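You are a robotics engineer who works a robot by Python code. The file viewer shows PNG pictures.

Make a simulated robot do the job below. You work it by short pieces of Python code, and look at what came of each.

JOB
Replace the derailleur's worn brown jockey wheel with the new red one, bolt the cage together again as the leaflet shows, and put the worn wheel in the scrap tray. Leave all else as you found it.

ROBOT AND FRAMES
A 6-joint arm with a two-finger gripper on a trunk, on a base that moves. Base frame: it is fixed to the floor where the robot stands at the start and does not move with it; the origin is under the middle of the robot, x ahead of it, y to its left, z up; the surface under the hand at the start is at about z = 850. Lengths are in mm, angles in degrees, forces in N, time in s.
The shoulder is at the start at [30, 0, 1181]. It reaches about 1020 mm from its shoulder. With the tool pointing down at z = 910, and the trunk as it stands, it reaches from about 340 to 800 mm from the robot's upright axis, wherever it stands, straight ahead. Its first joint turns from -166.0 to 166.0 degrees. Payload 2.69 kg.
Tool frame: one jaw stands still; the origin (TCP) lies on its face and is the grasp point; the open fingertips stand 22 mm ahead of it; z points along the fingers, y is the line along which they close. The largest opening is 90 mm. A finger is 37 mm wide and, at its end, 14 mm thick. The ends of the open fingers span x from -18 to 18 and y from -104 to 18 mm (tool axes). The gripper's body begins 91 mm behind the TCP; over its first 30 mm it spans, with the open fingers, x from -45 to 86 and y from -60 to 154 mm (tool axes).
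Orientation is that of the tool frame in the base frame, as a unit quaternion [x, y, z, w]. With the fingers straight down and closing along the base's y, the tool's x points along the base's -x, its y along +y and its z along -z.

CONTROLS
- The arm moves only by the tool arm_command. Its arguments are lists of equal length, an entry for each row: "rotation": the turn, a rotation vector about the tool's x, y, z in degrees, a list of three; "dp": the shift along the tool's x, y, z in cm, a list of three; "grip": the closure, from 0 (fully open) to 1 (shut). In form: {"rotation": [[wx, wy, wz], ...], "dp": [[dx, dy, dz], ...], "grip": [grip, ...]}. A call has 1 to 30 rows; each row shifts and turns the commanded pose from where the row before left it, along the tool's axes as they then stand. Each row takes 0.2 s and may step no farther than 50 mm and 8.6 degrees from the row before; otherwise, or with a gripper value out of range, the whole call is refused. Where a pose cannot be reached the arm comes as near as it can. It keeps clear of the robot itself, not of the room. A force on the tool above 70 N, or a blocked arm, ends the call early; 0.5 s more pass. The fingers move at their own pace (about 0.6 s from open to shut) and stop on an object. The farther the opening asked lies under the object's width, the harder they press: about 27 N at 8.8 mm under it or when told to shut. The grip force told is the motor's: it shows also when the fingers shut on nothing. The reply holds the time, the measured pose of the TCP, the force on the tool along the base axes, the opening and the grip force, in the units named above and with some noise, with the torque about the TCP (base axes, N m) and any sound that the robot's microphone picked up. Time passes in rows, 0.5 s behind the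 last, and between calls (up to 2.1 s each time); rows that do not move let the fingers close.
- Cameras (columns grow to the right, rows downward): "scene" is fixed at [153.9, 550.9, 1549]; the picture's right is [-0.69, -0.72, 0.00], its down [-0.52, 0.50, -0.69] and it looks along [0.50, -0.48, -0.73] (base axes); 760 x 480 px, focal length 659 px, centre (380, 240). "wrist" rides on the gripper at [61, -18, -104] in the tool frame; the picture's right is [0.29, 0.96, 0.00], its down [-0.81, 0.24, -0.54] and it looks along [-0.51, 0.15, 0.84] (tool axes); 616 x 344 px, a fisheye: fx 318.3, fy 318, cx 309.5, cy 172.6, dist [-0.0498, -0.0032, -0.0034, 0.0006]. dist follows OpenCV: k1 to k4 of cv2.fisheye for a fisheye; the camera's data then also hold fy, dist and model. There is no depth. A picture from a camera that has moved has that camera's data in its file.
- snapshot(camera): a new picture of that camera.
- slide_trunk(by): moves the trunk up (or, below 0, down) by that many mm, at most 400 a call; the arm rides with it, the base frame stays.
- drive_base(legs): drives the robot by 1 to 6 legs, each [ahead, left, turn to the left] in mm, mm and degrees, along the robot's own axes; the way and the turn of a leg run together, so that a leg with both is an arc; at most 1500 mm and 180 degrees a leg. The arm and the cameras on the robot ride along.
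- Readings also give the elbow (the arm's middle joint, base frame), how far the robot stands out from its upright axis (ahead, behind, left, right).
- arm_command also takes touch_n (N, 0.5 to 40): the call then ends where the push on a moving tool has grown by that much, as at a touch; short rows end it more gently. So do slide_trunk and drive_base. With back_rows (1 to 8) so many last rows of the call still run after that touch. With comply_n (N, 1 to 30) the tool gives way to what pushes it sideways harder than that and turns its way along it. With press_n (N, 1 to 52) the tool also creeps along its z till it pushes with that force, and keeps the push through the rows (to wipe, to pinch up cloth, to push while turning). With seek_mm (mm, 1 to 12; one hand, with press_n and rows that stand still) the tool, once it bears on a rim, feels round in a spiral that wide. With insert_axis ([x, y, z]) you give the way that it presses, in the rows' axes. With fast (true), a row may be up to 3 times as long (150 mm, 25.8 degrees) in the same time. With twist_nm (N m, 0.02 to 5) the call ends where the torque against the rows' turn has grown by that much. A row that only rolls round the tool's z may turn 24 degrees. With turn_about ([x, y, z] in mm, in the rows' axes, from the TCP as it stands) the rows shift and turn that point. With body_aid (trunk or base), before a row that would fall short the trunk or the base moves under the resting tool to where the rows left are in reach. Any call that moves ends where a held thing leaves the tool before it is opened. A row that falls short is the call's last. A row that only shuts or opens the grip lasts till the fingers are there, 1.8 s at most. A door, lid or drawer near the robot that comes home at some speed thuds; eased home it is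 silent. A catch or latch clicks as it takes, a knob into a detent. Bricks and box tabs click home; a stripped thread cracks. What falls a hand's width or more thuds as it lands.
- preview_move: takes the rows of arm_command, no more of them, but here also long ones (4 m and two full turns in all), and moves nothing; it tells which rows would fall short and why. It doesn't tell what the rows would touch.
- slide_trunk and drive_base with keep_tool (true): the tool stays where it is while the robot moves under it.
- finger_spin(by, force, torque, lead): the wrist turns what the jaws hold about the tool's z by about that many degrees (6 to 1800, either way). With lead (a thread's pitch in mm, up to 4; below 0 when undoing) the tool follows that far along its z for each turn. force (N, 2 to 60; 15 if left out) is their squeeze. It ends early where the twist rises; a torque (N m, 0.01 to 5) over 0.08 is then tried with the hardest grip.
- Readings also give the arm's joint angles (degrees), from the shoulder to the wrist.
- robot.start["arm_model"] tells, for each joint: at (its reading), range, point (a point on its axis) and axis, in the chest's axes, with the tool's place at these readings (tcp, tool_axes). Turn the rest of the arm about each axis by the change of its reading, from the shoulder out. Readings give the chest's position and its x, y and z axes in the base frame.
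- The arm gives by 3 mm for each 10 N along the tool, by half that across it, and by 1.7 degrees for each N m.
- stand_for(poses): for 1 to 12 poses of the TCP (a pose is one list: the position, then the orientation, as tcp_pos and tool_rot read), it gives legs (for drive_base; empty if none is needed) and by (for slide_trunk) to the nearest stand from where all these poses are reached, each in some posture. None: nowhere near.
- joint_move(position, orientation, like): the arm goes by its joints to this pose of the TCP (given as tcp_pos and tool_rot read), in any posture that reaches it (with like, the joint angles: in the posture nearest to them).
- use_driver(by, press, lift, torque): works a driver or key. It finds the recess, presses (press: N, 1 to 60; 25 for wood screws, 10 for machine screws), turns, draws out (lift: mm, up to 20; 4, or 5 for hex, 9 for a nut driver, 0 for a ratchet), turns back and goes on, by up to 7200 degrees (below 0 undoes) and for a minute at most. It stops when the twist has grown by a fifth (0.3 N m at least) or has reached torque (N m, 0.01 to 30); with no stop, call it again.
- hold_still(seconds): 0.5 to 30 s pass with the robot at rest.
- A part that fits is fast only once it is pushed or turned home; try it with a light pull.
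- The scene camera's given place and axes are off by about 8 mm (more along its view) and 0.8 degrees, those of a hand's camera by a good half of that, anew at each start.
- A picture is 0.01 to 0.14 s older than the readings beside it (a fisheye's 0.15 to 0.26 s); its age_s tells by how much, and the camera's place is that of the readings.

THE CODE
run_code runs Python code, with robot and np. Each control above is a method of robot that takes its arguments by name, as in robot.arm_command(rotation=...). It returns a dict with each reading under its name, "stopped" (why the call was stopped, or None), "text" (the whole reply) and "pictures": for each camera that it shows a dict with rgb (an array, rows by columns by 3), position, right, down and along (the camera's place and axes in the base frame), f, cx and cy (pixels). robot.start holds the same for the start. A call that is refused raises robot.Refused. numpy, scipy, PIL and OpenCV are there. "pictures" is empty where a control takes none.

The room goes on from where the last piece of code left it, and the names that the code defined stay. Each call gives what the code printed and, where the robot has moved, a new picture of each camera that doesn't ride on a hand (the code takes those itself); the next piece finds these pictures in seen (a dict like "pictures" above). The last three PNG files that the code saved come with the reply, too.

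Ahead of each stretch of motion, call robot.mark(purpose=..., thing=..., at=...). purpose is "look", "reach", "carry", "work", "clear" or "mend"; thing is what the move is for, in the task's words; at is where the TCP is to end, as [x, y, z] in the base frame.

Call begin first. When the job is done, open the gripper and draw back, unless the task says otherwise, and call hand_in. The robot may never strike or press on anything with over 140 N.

Request:
begin()

```text
The code runs in /workdir/runs/start0.
time_s: 0.0
tcp_pos: [521.4, -23.9, 1141.2]
tool_rot: [0.0, 1.0, -0.001, 0.0]
wrist_force: [0.0, 0.6, 0.0]
moment: [0.0, -0.01, 0.02]
gripper_width: 90.1
grasp_force: 0.0
joint angles: [2.8, 17.1, 0.0, 106.9, 0.0, 55.9, -2.8]
elbow: [186.1, -8.7, 1557.8]
trunk travel left (down, up): [-250.0, 290.0]
robot x, y, heading: [2.6, -0.5, -0.1]
stands out: [571.0, 270.0, 270.0, 270.0]
chest position: [2.7, 0.5, 1179.7]
chest axes: [[1.0, 0.0, -0.0026], [0.0, 1.0, 0.0001], [0.0026, -0.0001, 1.0]]
at 0 s; pictures: scene
```

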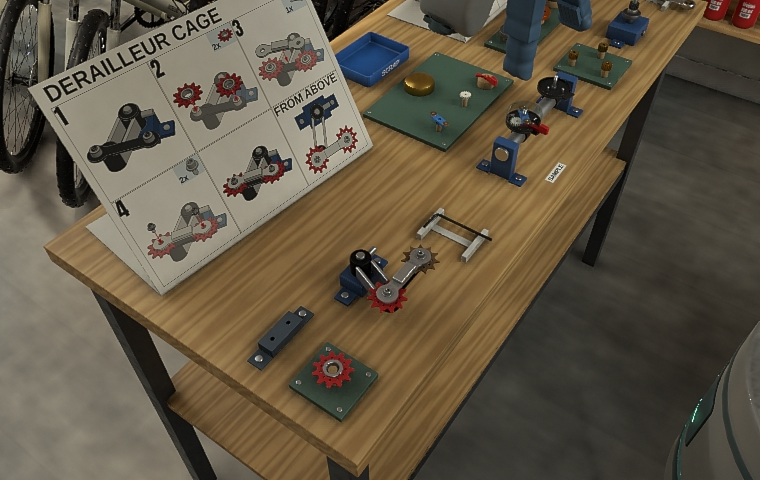

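```python
import numpy as np, cv2
from PIL import Image
print(robot.start.keys())
print(robot.start['arm_model'])
print(robot.start['text'])
s=robot.snapshot(camera='scene'); print(s.keys())
p=s['pictures']['scene']; print({k:v for k,v in p.items() if k!='rgb'})
w=robot.snapshot(camera='wrist')['pictures']['wrist']; print({k:v for k,v in w.items() if k!='rgb'})
def crop(rgb,box,k,name):
    im=Image.fromarray(rgb).crop(box); im=im.resize((im.width*k,im.height*k),Image.LANCZOS); im.save(name)
crop(p['rgb'],(20,0,390,300),4,'a.png')
crop(p['rgb'],(230,190,510,430),5,'b.png')
crop(w['rgb'],(0,0,616,344),2,'c.png')
```

```text
dict_keys(['stopped', 'text', 'time_s', 'tcp_pos', 'tool_rot', 'wrist_force', 'moment', 'gripper_width', 'grasp_force', 'joint angles', 'elbow', 'trunk travel left (down, up)', 'robot x, y, heading', 'stands out', 'chest position', 'chest axes', 'pictures', 'arm_model'])
{'at': [2.76, 17.07, 0.0, 106.93, 0.0, 55.91, -2.76], 'range': [[-164.0, 164.0], [-84.0, 118.0], [0.0, 0.0], [2.0, 147.0], [-164.0, 164.0], [-115.0, 115.0], [-172.0, 172.0]], 'point': [[27.3, 0.1, -172.4], [26.9, 0.1, 0.7], [62.3, -1.6, 117.2], [182.6, -7.4, 377.3], [304.0, -13.2, 343.4], [515.2, -23.4, 201.6], [515.5, -23.4, 131.6]], 'axis': [[0.0026, -0.0001, -1.0], [0.0481, 0.9988, 0.0], [0.0, 0.0, 0.0], [0.0481, 0.9988, 0.0], [0.8296, -0.04, -0.557], [0.0481, 0.9988, 0.0], [0.0043, -0.0002, -1.0]], 'slides': [False, False, False, False, False, False, False], 'tcp': [516.2, -23.4, -36.4], 'tool_axes': [[-1.0, -0.0001, -0.0043], [-0.0001, 1.0, -0.0002], [0.0043, -0.0002, -1.0]]}
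time_s: 0.0
tcp_pos: [521.4, -23.9, 1141.2]
tool_rot: [0.0, 1.0, -0.001, 0.0]
wrist_force: [0.0, 0.6, 0.0]
moment: [0.0, -0.01, 0.02]
gripper_width: 90.1
grasp_force: 0.0
joint angles: [2.8, 17.1, 0.0, 106.9, 0.0, 55.9, -2.8]
elbow: [186.1, -8.7, 1557.8]
trunk travel left (down, up): [-250.0, 290.0]
robot x, y, heading: [2.6, -0.5, -0.1]
stands out: [571.0, 270.0, 270.0, 270.0]
chest position: [2.7, 0.5, 1179.7]
chest axes: [[1.0, 0.0, -0.0026], [0.0, 1.0, 0.0001], [0.0026, -0.0001, 1.0]]
dict_keys(['stopped', 'text', 'taken', 'pictures'])
{'position': array([ 153.9,  550.9, 1549. ]), 'right': array([-0.6928, -0.7211,  0.    ]), 'down': array([-0.5231,  0.5025, -0.6884]), 'along': array([ 0.4964, -0.4769, -0.7253]), 'f': 659.4, 'cx': 380.0, 'cy': 240.0, 'age_s': 0.062}
{'position': array([ 460.8,  -41.2, 1244.8]), 'right': array([-2.885e-01,  9.575e-01,  7.000e-04]), 'down': array([0.8085, 0.2433, 0.5359]), 'along': array([ 0.5129,  0.1552, -0.8443]), 'f': 318.3, 'cx': 309.5, 'cy': 172.6, 'fy': 318.0, 'dist': array([-0.0498, -0.0032, -0.0034,  0.0006]), 'model': 'fisheye', 'age_s': 0.157}
at 0 s; pictures: a.png, b.png, c.png
```

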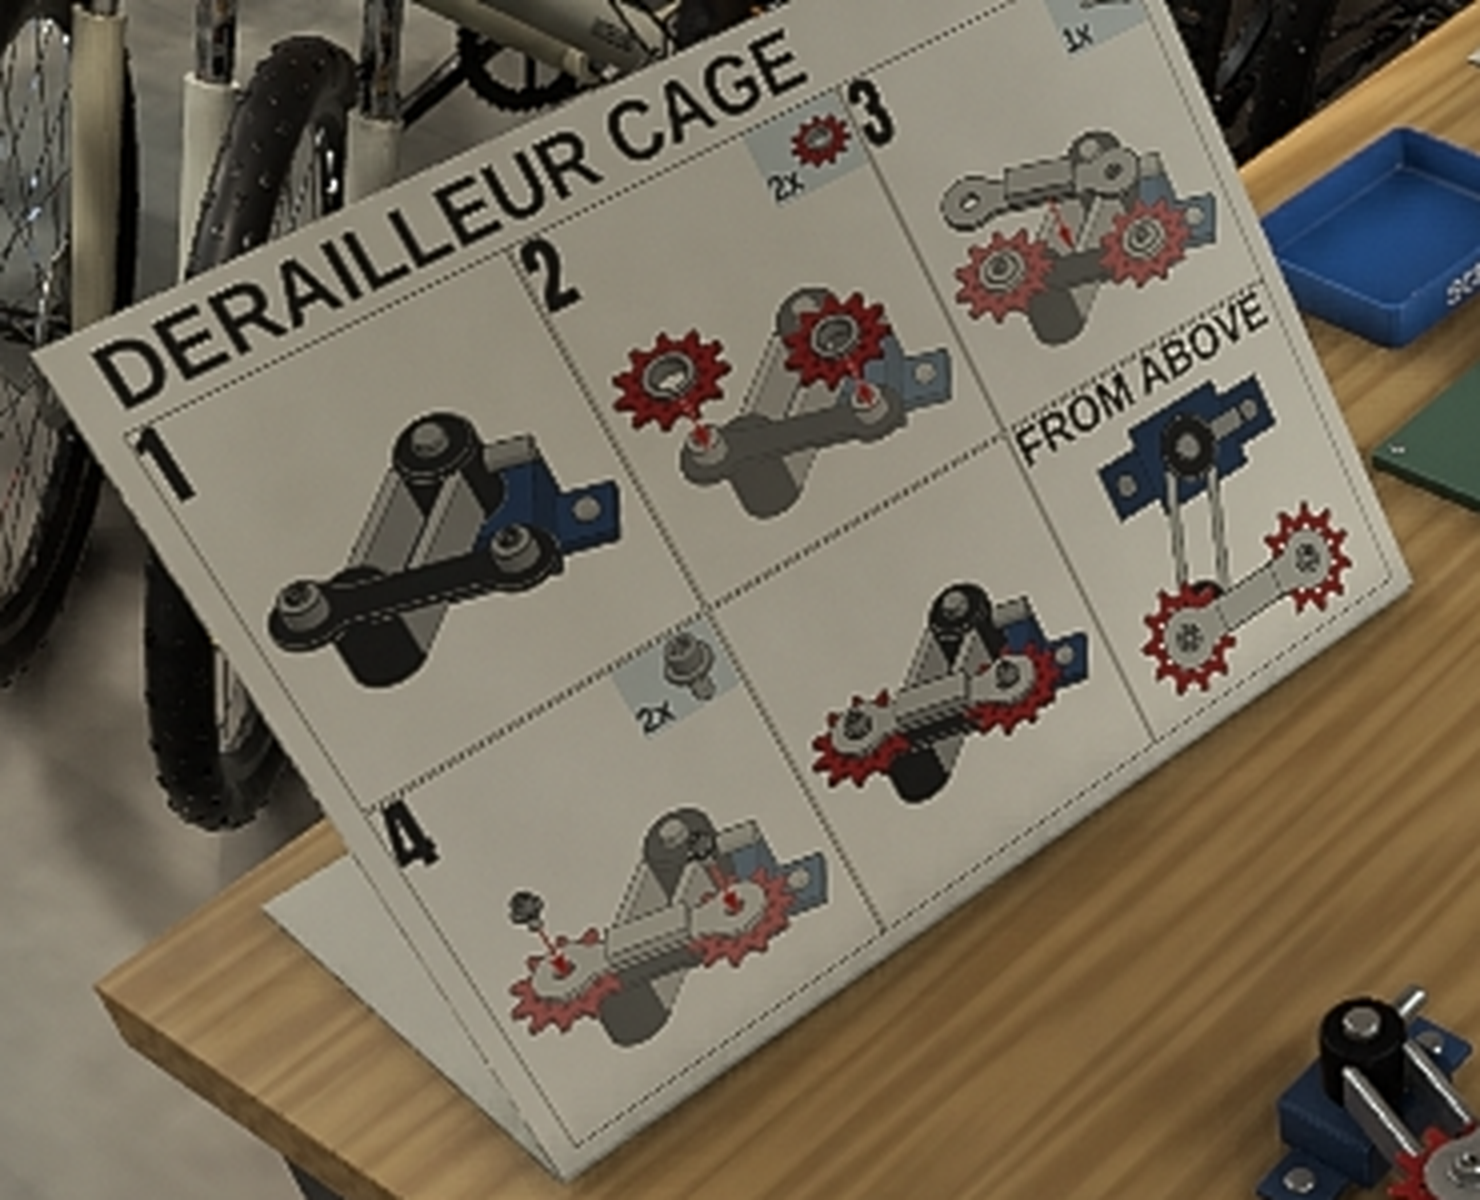

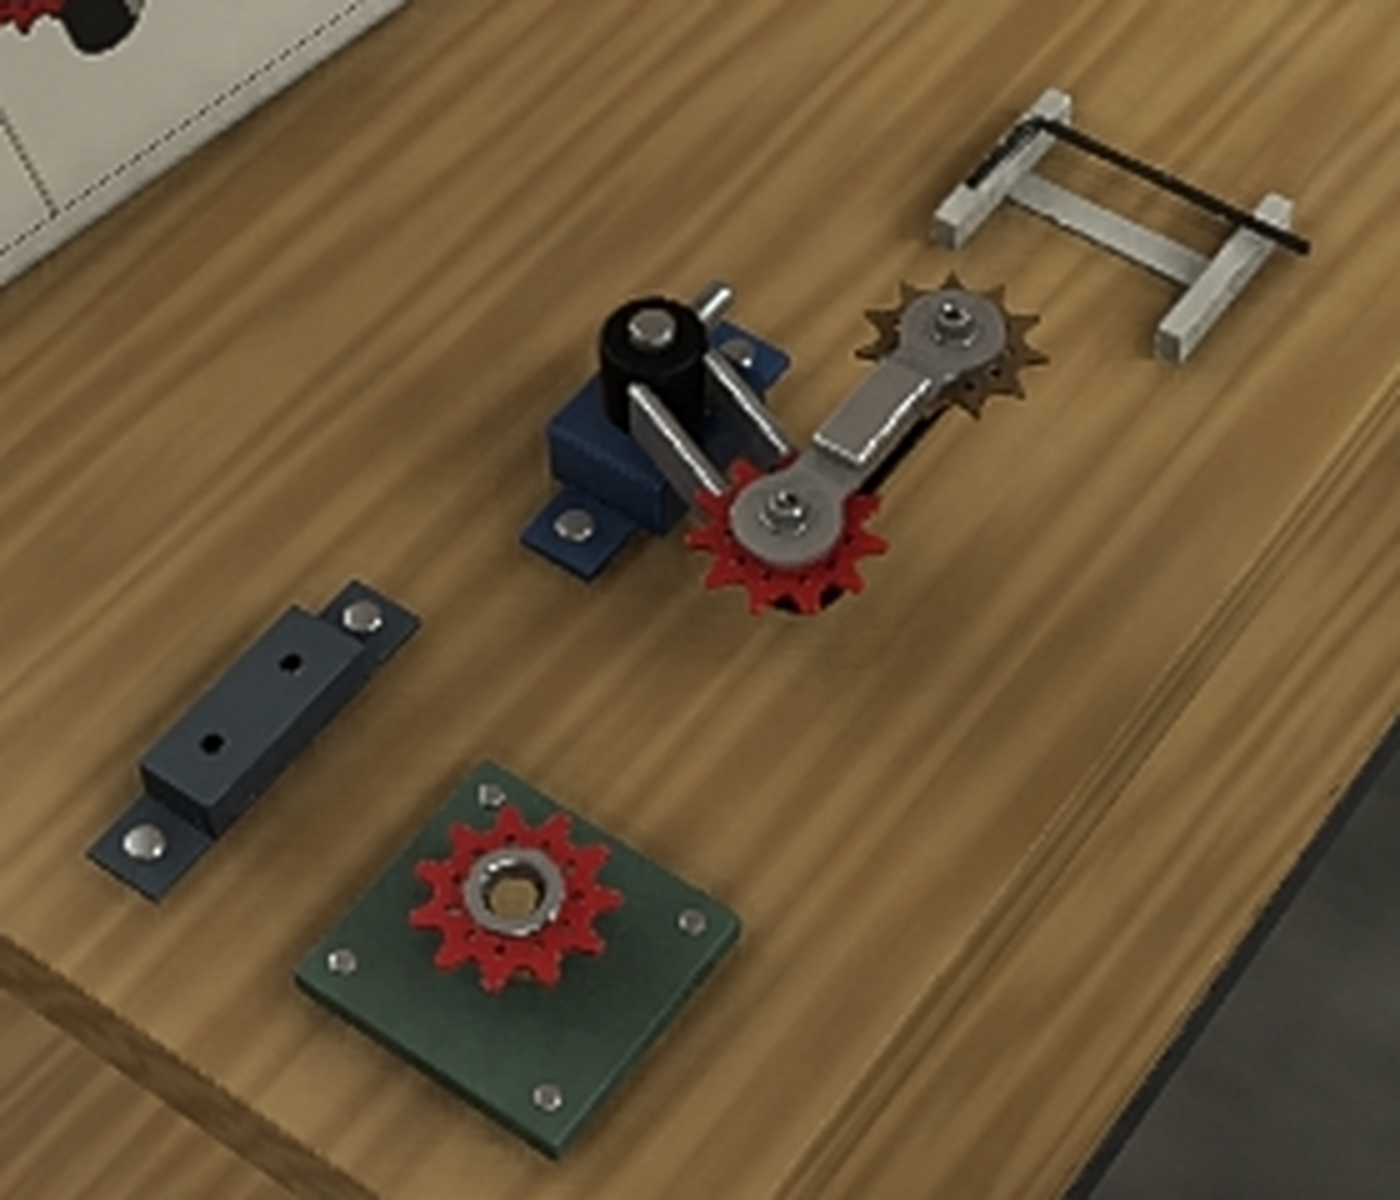

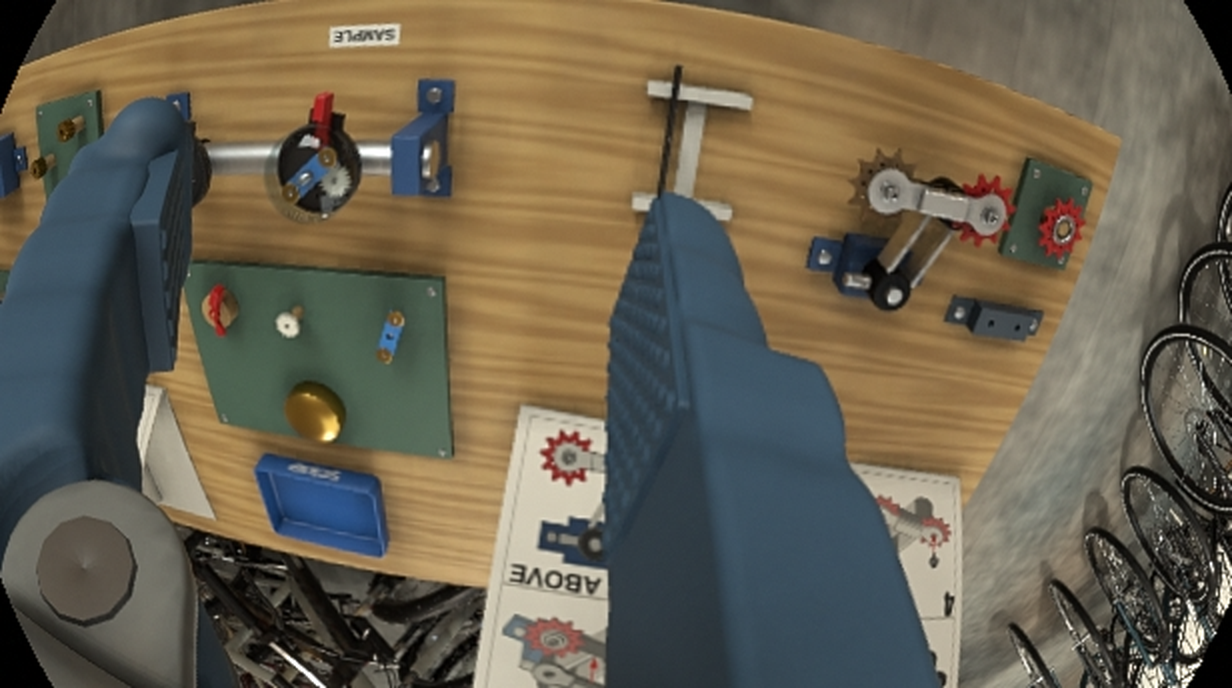

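```python
from scipy.spatial.transform import Rotation as Rot
def snap(cam,n=1):
    ps=[robot.snapshot(camera=cam)['pictures'][cam] for i in range(n)]
    p=dict(ps[-1]); p['rgb']=np.clip(np.mean([q['rgb'].astype(float) for q in ps],0)+.5,0,255).astype(np.uint8)
    p['position']=np.mean([q['position'] for q in ps],0)
    return p
def camR(p):
    R=np.array([p['right'],p['down'],p['along']],float).T
    u,s,vt=np.linalg.svd(R); return u@vt
def ray(p,u,v):
    if 'dist' in p:
        K=np.array([[p['f'],0,p['cx']],[0,p['fy'],p['cy']],[0,0,1.]])
        x=(u-p['cx'])/p['f']; y=(v-p['cy'])/p['fy']; td=np.hypot(x,y); t=td; k=p['dist']
        for i in range(30): t=td/(1+k[0]*t**2+k[1]*t**4+k[2]*t**6+k[3]*t**8)
        d=np.array([np.sin(t)*x/max(td,1e-9),np.sin(t)*y/max(td,1e-9),np.cos(t)])
    else:
        d=np.array([(u-p['cx'])/p['f'],(v-p['cy'])/p['f'],1.]); d/=np.linalg.norm(d)
    return camR(p)@d
def proj(p,X):
    X=np.asarray(X,float); c=(X-p['position'])@camR(p)
    if 'dist' in p:
        r=np.hypot(c[...,0],c[...,1]); t=np.arctan2(r,c[...,2]); k=p['dist']
        td=t*(1+k[0]*t**2+k[1]*t**4+k[2]*t**6+k[3]*t**8); r=np.maximum(r,1e-9)
        return np.stack([p['cx']+p['f']*td*c[...,0]/r,p['cy']+p['fy']*td*c[...,1]/r],-1)
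    return np.stack([p['cx']+p['f']*c[...,0]/c[...,2],p['cy']+p['f']*c[...,1]/c[...,2]],-1)
def onz(p,u,v,z):
    d=ray(p,u,v); return p['position']+d*(z-p['position'][2])/d[2]
def tri(obs):
    A=np.zeros((3,3));b=np.zeros(3)
    for p,u,v in obs:
        d=ray(p,u,v); M=np.eye(3)-np.outer(d,d); A+=M; b+=M@p['position']
    X=np.linalg.solve(A,b)
    return X.round(1),[np.round(proj(p,X)-[u,v],1) for p,u,v in obs]
def zoom(p,box,k,name,gamma=1.0,grid=10):
    rgb=p['rgb'] if isinstance(p,dict) else p
    x0,y0,x1,y1=box
    im=cv2.resize(rgb[y0:y1,x0:x1],None,fx=k,fy=k,interpolation=cv2.INTER_CUBIC)
    im=(255*(im/255.)**gamma).astype(np.uint8).copy()
    if grid:
        for x in range((x0//grid+1)*grid,x1,grid):
            X=int((x-x0+.5)*k); cv2.line(im,(X,0),(X,8),(255,255,0),1); cv2.putText(im,str(x),(X-12,20),0,.4,(255,255,0),1)
        for y in range((y0//grid+1)*grid,y1,grid):
            Y=int((y-y0+.5)*k); cv2.line(im,(0,Y),(8,Y),(255,255,0),1); cv2.putText(im,str(y),(10,Y+4),0,.4,(255,255,0),1)
    Image.fromarray(im).save(name)
np.set_printoptions(suppress=True,precision=2,linewidth=150)
S0=snap('scene',8); W0=snap('wrist',8)
zoom(S0,(400,195,505,275),12,'a.png',.8)
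zoom(W0,(310,20,560,180),6,'b.png',.8)
zoom(S0,(325,235,450,325),11,'c.png',.8)
```

```text
at 0 s; pictures: a.png, b.png, c.png
```

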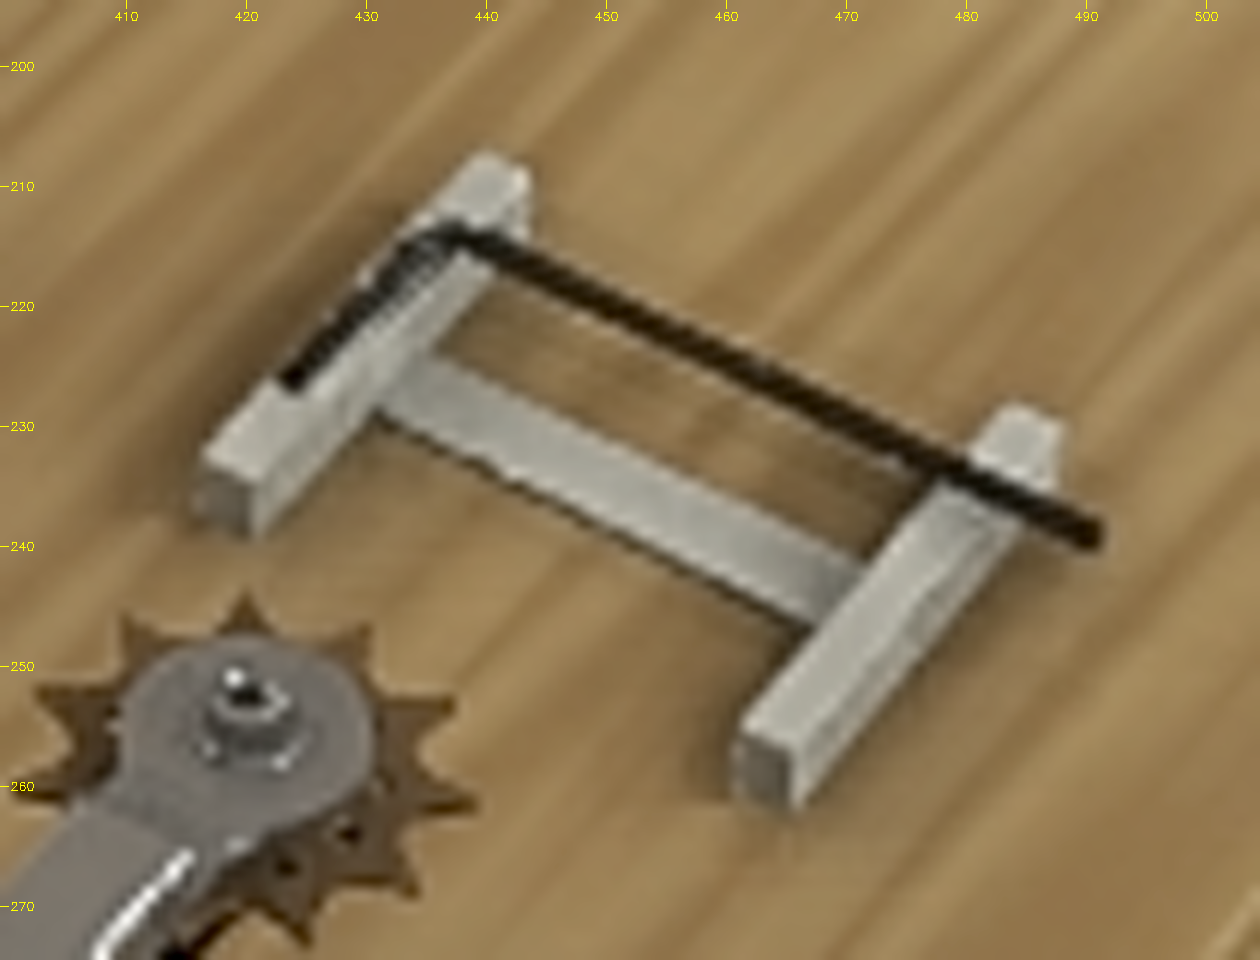

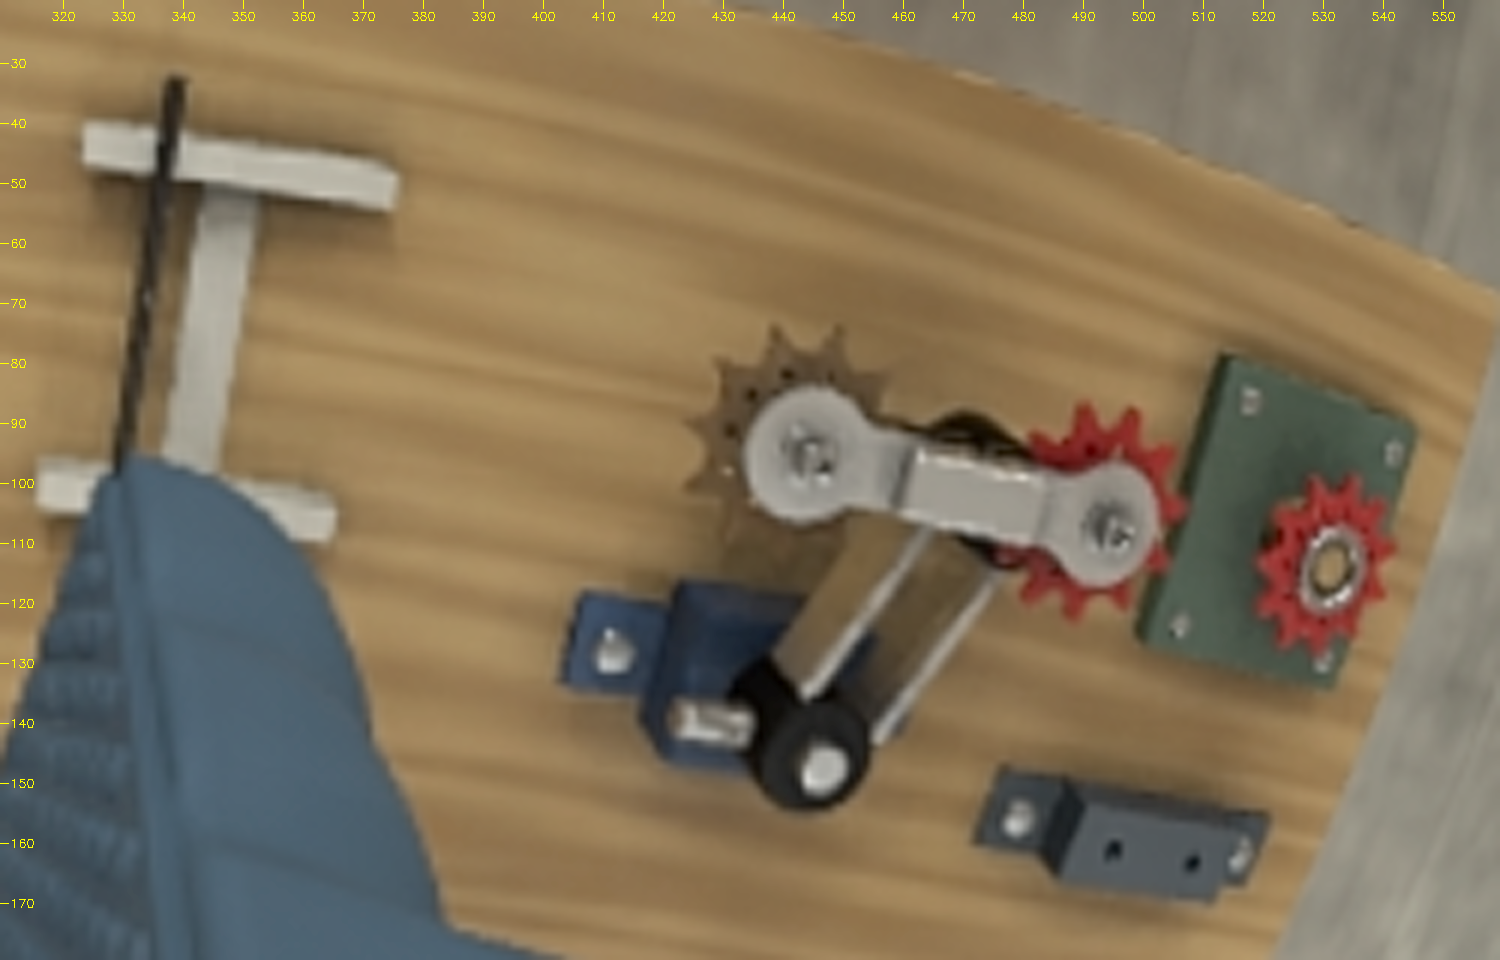

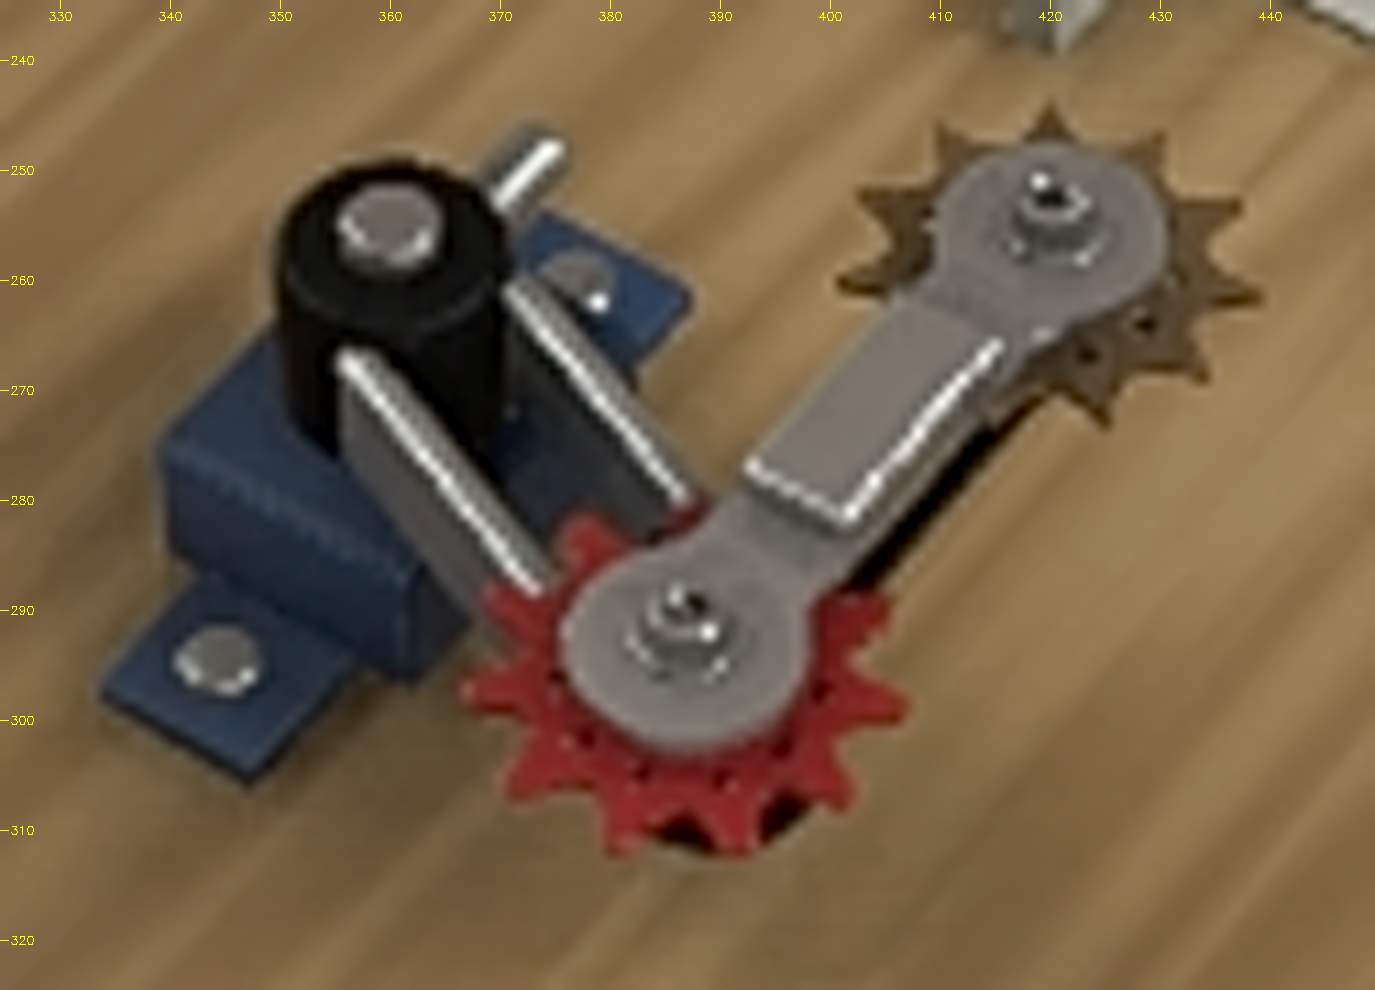

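```python
pts={'boltBrown':((420.0,252.3),(445,95.8)),'boltRed':((386.8,289.6),(495,108)),'pivot':((360,254.6),(446.6,147.5)),
'blueL':((344.2,294.5),None),'blueR':((377,260.3),(411.8,128)),'hole1':((287.7,322),(495.2,161.2)),'hole2':((272,338.3),(508.2,163.4)),
'hbolt1':((302,312.8),(479.3,155.8)),'hbolt2':((258.3,358.2),(516,162)),'newwheel':((332.5,367.8),(531.8,114)),
'keytip':((491,239.5),(338.8,32.3)),'g1':((367.8,373.7),(518,86.3)),'g2':((338.8,409),(542,94.7)),'g3':((327.8,348.5),(506.2,123.8)),'g4':((298,381.8),(530,130)),
'rail1':((463.5,256.2),(375.5,51.5)),'rail2':((418.6,233.3),(365.2,106.7)),'rail3':((485.5,228.8),(323.5,43.2))}
for k,(a,b) in pts.items():
    if b: print(k,tri([(S0,*a),(W0,*b)]))
zoom(S0,(240,295,390,425),8,'a.png',.8)
zoom(S0,(300,0,760,200),3,'b.png',.8,grid=20)
zoom(S0,(100,0,380,290),5,'c.png',.9,grid=0)
```

```text
boltBrown (array([515.5, 128.4, 939.7]), [array([3.4, 2.1]), array([0.1, 4.6])])
boltRed (array([502.7, 199.5, 938.3]), [array([3., 2.]), array([-0. ,  3.6])])
pivot (array([578.7, 173.6, 919.2]), [array([2.7, 2.3]), array([-0.1,  3.6])])
blueR (array([584.1, 137.8, 876.1]), [array([2.9, 2.2]), array([-0.1,  3.7])])
hole1 (array([583.8, 293. , 882.2]), [array([2.4, 2.1]), array([-0.1,  2.5])])
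hole2 (array([578.6, 321.9, 881.7]), [array([2.1, 1.9]), array([-0.1,  2.2])])
hbolt1 (array([588.9, 266.8, 871.9]), [array([2.5, 2.2]), array([-0.1,  2.8])])
hbolt2 (array([574.1, 347.9, 870.8]), [array([2. , 1.8]), array([-0.1,  2. ])])
newwheel (array([487.8, 301.7, 897.2]), [array([2.5, 1.8]), array([-0. ,  2.4])])
keytip (array([496. ,   4.1, 888.7]), [array([3. , 1.1]), array([0.5, 3.8])])
g1 (array([463.3, 269.3, 877.5]), [array([2.6, 1.5]), array([0. , 2.4])])
g2 (array([452.8, 324.3, 876.9]), [array([2.5, 1.6]), array([0. , 2.2])])
g3 (array([523. , 280.3, 877. ]), [array([2.2, 1.6]), array([-0. ,  2.3])])
g4 (array([513.1, 335.3, 875.8]), [array([2. , 1.5]), array([-0.1,  1.8])])
rail1 (array([504.1,  52. , 884.2]), [array([2.9, 1.3]), array([0.3, 3.6])])
rail2 (array([575. ,  65. , 883.4]), [array([3.3, 2.2]), array([0.1, 4.4])])
rail3 (array([514.5,  -7.7, 887.2]), [array([3.5, 1.4]), array([0.6, 4.5])])
at 0 s; pictures: a.png, b.png, c.png
```

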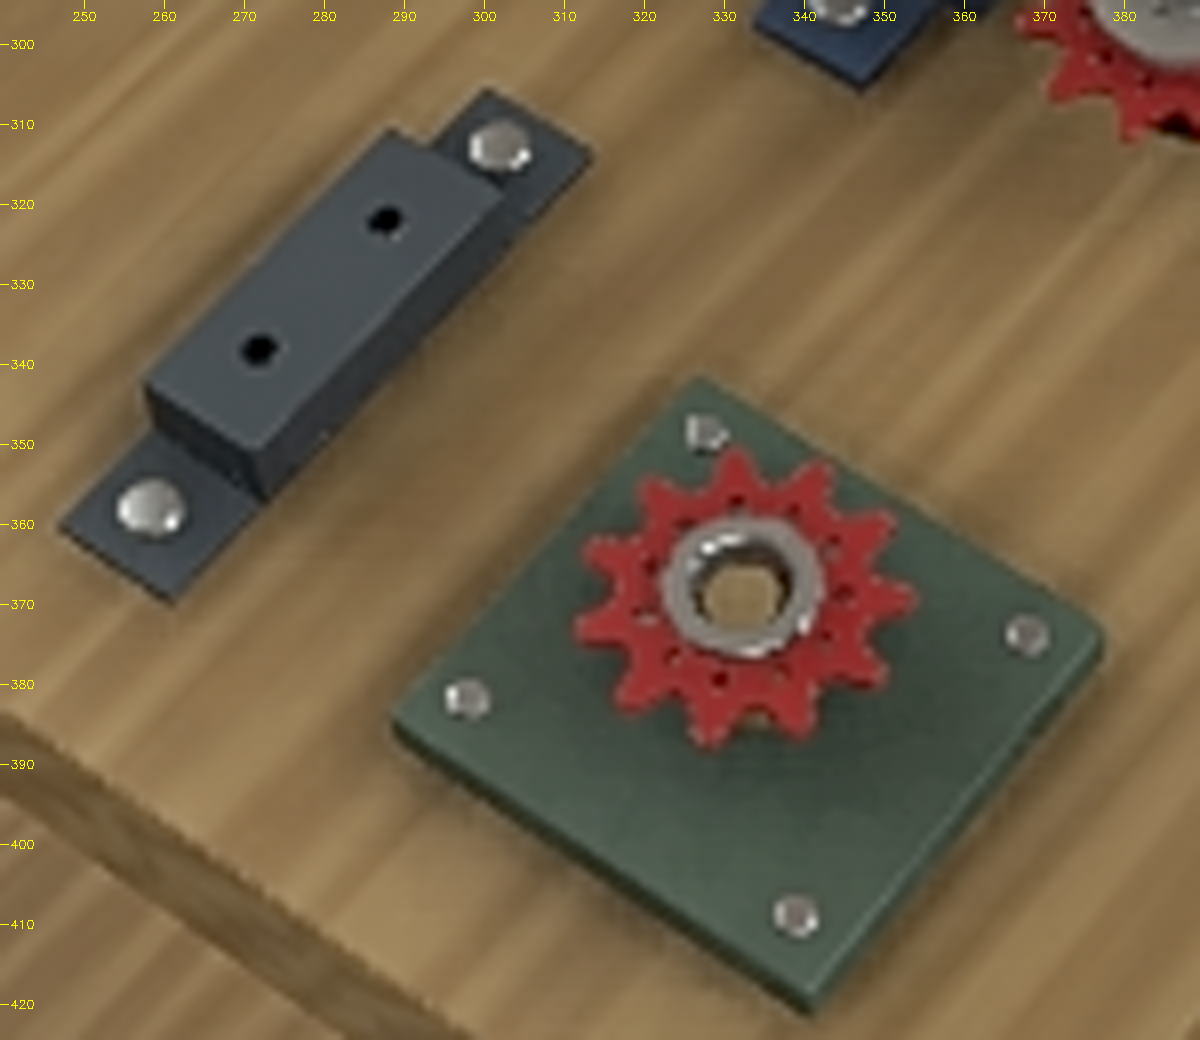

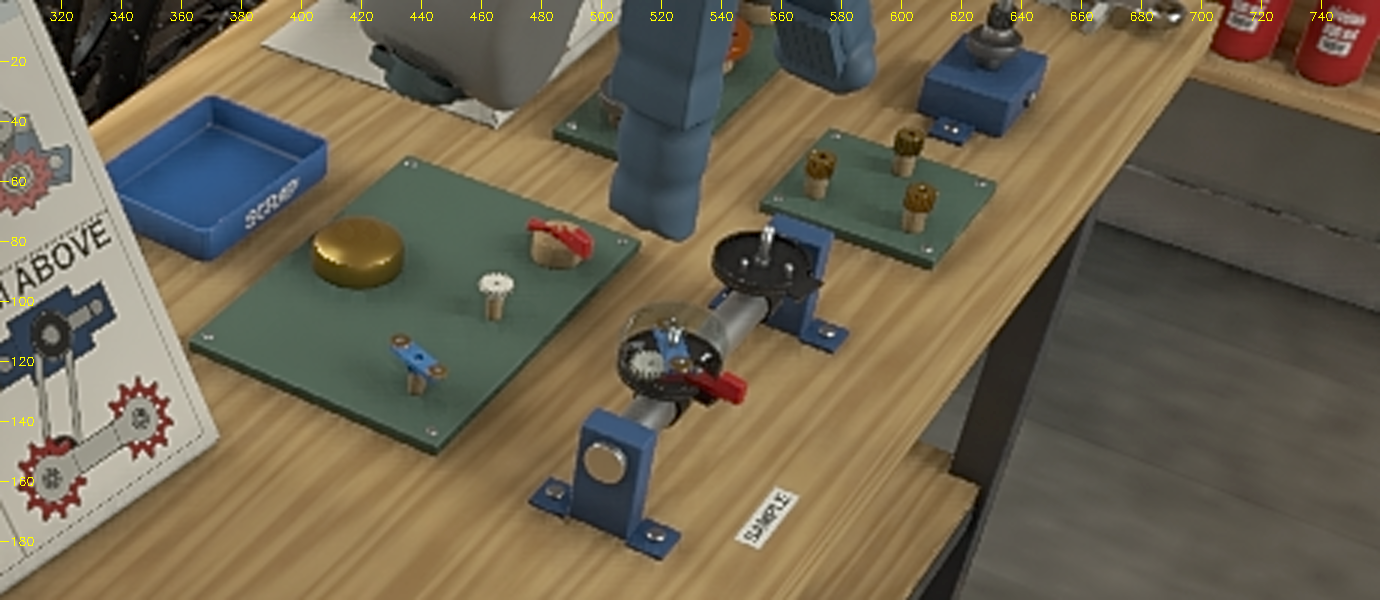

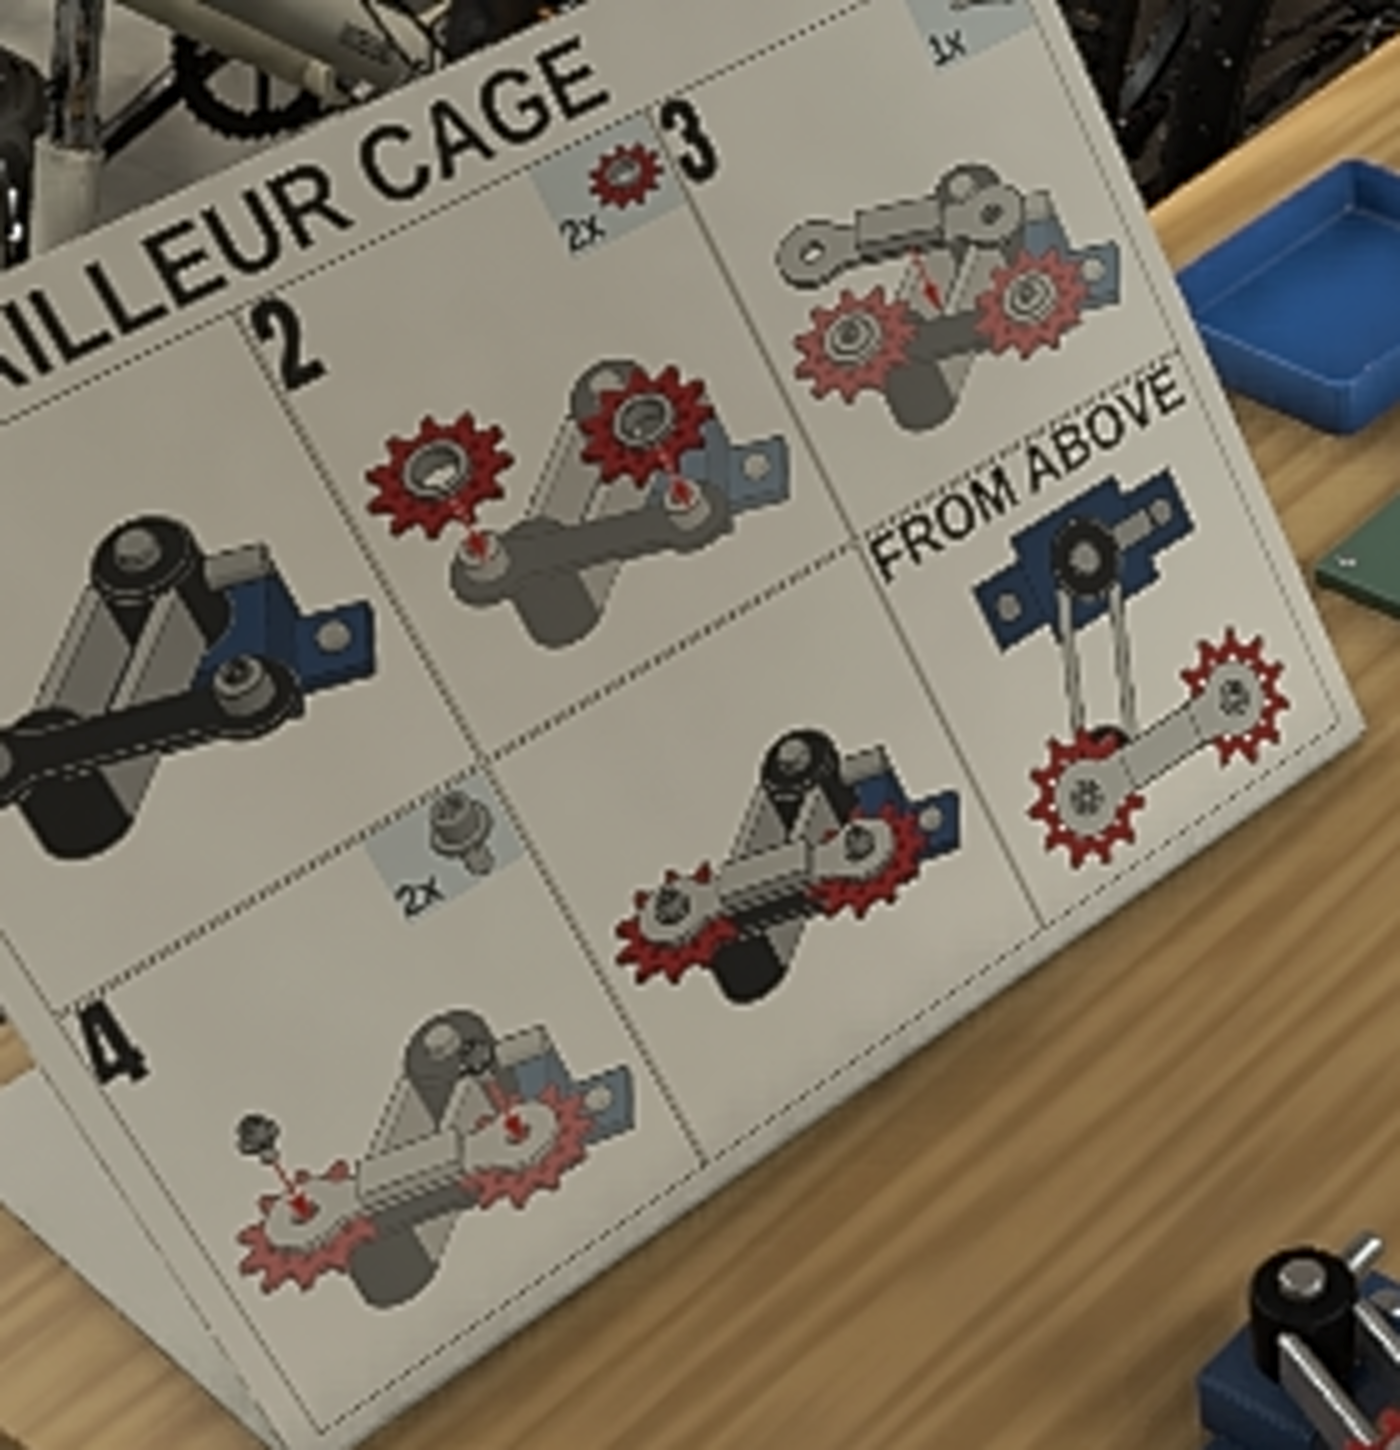

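```python
for n,uv in {'leafL':(162,293),'leafR':(372,148),'tableNL':(358,470),'tableNR':(703,8),'tableFL':(45,247),'tray':(372,62)}.items(): print(n,onz(S0,*uv,865))
def Rdown(yaw): return Rot.from_euler('z',yaw,degrees=True)*Rot.from_quat([0,1,0,0])
ST={'last':robot.start,'grip':0.0}
def pose(r=None):
    r=r or ST['last']; return np.array(r['tcp_pos'],float),Rot.from_quat(r['tool_rot'])
def yaw_of(R):
    y=R.apply([0,1,0]); return np.degrees(np.arctan2(-y[0],y[1]))
def rows_from(p0,R0,poses):
    rot=[];dp=[]
    for p,R in poses:
        dp.append((R0.inv().apply(p-p0)/10).tolist()); rot.append(np.degrees((R0.inv()*R).as_rotvec()).tolist()); p0,R0=p,R
    return rot,dp
def path(p0,R0,wps,step=35,astep=7.5,nmin=2,blend=25):
    # smooth path through waypoints (corners rounded), eased at both ends
    P=[np.array(p0,float)]+[np.array(w[0],float) for w in wps]; Rs=[R0]+[w[1] for w in wps]
    dense=[];dq=[]
    for i in range(len(P)-1):
        rv=(Rs[i].inv()*Rs[i+1]).as_rotvec()
        c=max(np.linalg.norm(P[i+1]-P[i])/step,np.degrees(np.linalg.norm(rv))/astep,1e-3)
        m=max(2,int(c*40))
        for t in np.arange(m)/m: dense.append(P[i]+(P[i+1]-P[i])*t); dq.append((Rs[i]*Rot.from_rotvec(rv*t)))
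    dense.append(P[-1]); dq.append(Rs[-1]); dense=np.array(dense); L=len(dense)-1
    if len(P)>2 and blend>0:
        h=int(40*blend/step/2); sm=dense.copy()
        for i in range(L+1):
            k=min(h,i,L-i); sm[i]=dense[i-k:i+k+1].mean(0)
        dense=sm
    n=max(nmin,int(np.ceil(L/40+1.5)))
    v=np.ones(n)
    if n>=4: v[0]=v[-1]=.35; v[1]=v[-2]=.8 if n>4 else 1
    s=np.cumsum(v)/v.sum()
    return [(dense[int(round(x*L))],dq[int(round(x*L))]) for x in s]
def show(r):
    p,R=pose(r); z=R.apply([0,0,1])
    print('t',r['time_s'],'pos',p,'yaw %.2f'%yaw_of(R),'tilt',np.degrees(z[:2]),'F',r['wrist_force'],'M',r['moment'],'w',r['gripper_width'],'gf',r['grasp_force'],'stop',r['stopped'])
    known=('time_s','tcp_pos','tool_rot','wrist_force','moment','gripper_width','grasp_force','joint angles','elbow','trunk travel','robot x','stands out','chest ')
    for l in r['text'].split('\n'):
        if not l.startswith(known): print('   >',l)
def go(wps,grip=None,base=None,hold=0,step=35,astep=7.5,nmin=2,blend=25,preview=False,gfrac=(0,1),**kw):
    p0,R0=base or ST.get('cmd') or pose()
    ps=path(p0,R0,wps,step,astep,nmin,blend); ps=ps+[ps[-1]]*hold
    rot,dp=rows_from(p0,R0,ps); g0=ST['grip']; g1=g0 if grip is None else grip; n=len(ps)-hold
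    gs=[float(g0+(g1-g0)*np.clip(((i+1)/n-gfrac[0])/(gfrac[1]-gfrac[0]),0,1)) for i in range(len(ps))]
    if preview: return robot.preview_move(rotation=rot,dp=dp,grip=gs)
    r=robot.arm_command(rotation=rot,dp=dp,grip=gs,**kw); ST['last']=r; ST['grip']=g1
    ST['cmd']=ps[-1] if not r['stopped'] and not any(k in kw for k in ('press_n','comply_n')) else None
    show(r); return r
print(go([([512,100,1060],Rdown(55))],grip=.7,preview=True))
print(go([([800,-190,930],Rdown(55))],grip=.7,preview=True,step=45)['text'])
```

```text
leafL [752.69 377.31 865.  ]
leafR [781.93 -34.18 865.  ]
tableNL [392.71 354.23 865.  ]
tableNR [ 636.8  -874.72  865.  ]
tableFL [940.76 452.66 865.  ]
tray [ 972.93 -214.63  865.  ]
{'stopped': None, 'text': 'every row is in reach', 'every row is in reach': '', 'pictures': {}}
would fall short: row 11 (row 11: the arm is stretched; short by 9.0 mm and 1.0 degrees; no clear posture reaches the last pose from here; it does with the base 100.0 mm ahead and 0.0 to the left; it does with the tool turned by [-17.0, -25.0, 0.0] degrees about the base axes; with body_aid the robot looks for a place from which the rows are in reach)
at 0 s; pictures: scene
```

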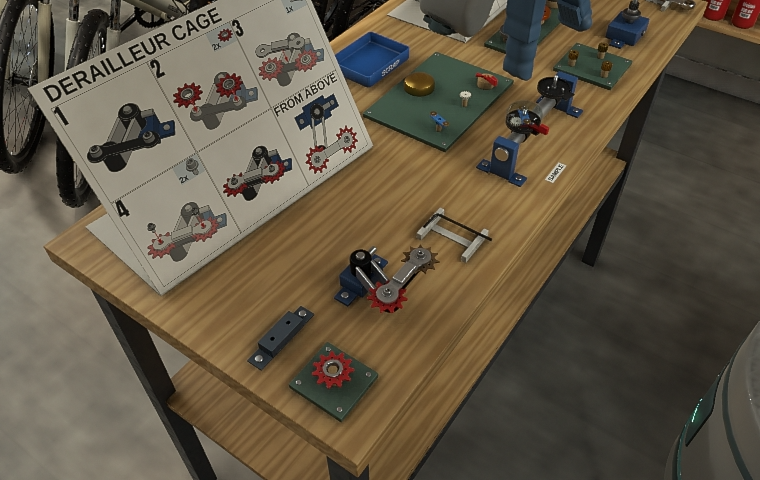

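```python
robot.mark(purpose='reach',thing='cage bolt over the worn wheel',at=[512,128,945])
r=go([([515,110,1050],Rdown(50))],grip=.72)
W1=snap('wrist',6); W1['pose']=pose(); W0['pose']=pose(robot.start)
print(W1['position'],r['joint angles'])
zoom(W1,(0,0,616,344),2,'a.png',.9,grid=50)
```

```text
t 2.9 pos [ 515.2  110.4 1051.5] yaw 50.05 tilt [0.06 0.15] F [0.2, 0.0, 0.2] M [0.01, -0.04, -0.01] w 24.6 gf 0.0 stop None
   > joints allow a turn about the tool's z of: [210.0, -130.0]
[ 488.5   50.8 1156.8] [-12.8, 24.6, 0.0, 111.4, 0.1, 43.7, -37.3]
at 3 s; pictures: scene, a.png
```

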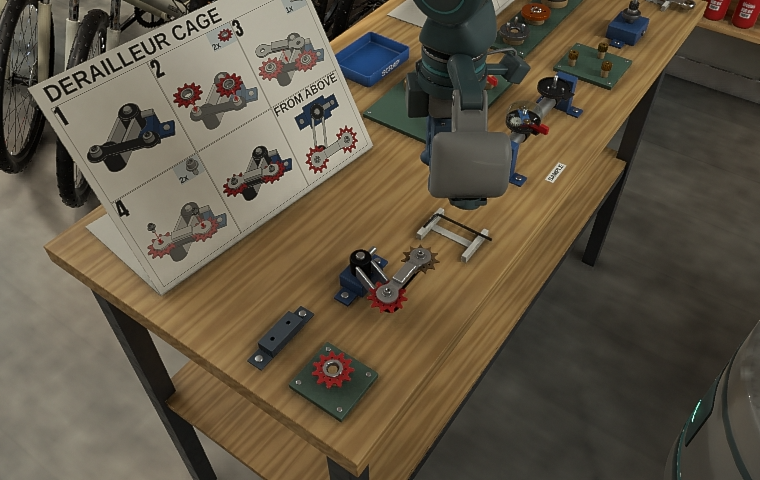

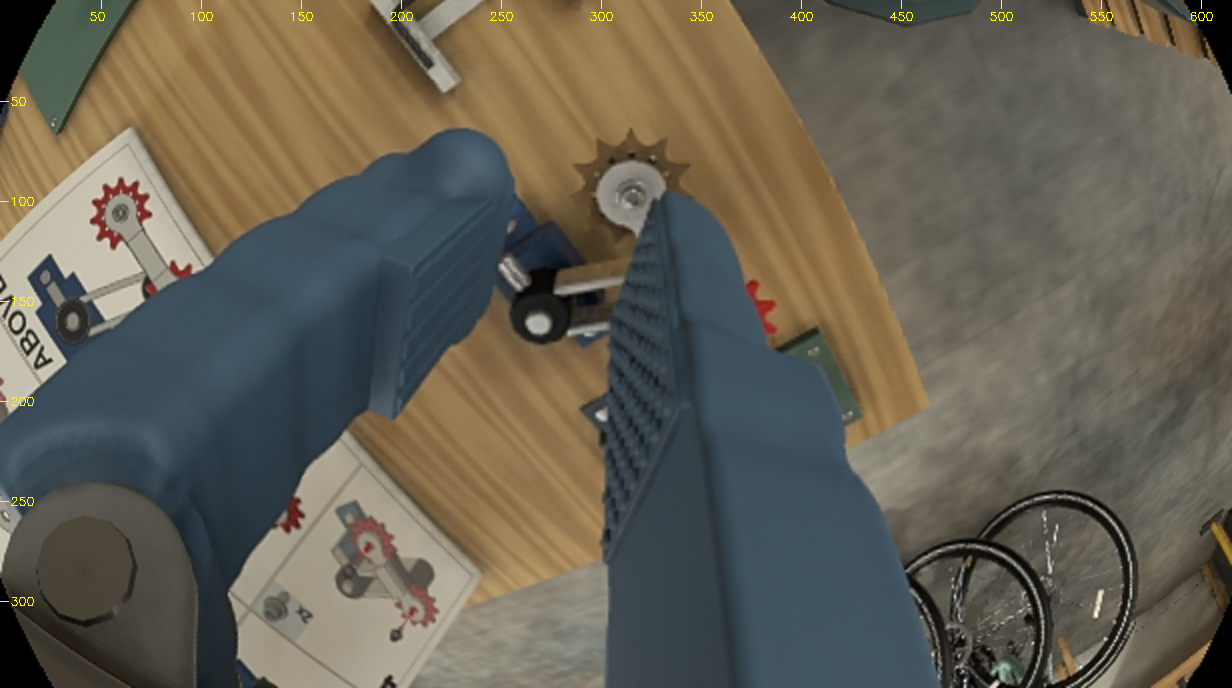

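```python
def toolcam(W):
    p,R=W['pose']; q=dict(W); q['position']=R.inv().apply(W['position']-p)
    for k in ('right','down','along'): q[k]=R.inv().apply(W[k])
    return q
T0=toolcam(W0);T1=toolcam(W1); print(T0['position'],T1['position'],camR(T0),camR(T1))
zoom(W0,(0,30,140,220),7,'a.png',.7)
zoom(W1,(160,50,400,300),5,'b.png',.7)
zoom(W1,(275,55,365,130),14,'c.png',1)
```

```text
[  60.6   -17.51 -103.57] [  62.56  -17.7  -105.48] [[ 0.29 -0.81 -0.51]
 [ 0.96  0.24  0.16]
 [-0.   -0.54  0.84]] [[ 0.29 -0.81 -0.51]
 [ 0.96  0.24  0.15]
 [ 0.   -0.54  0.84]]
at 3 s; pictures: a.png, b.png, c.png
```

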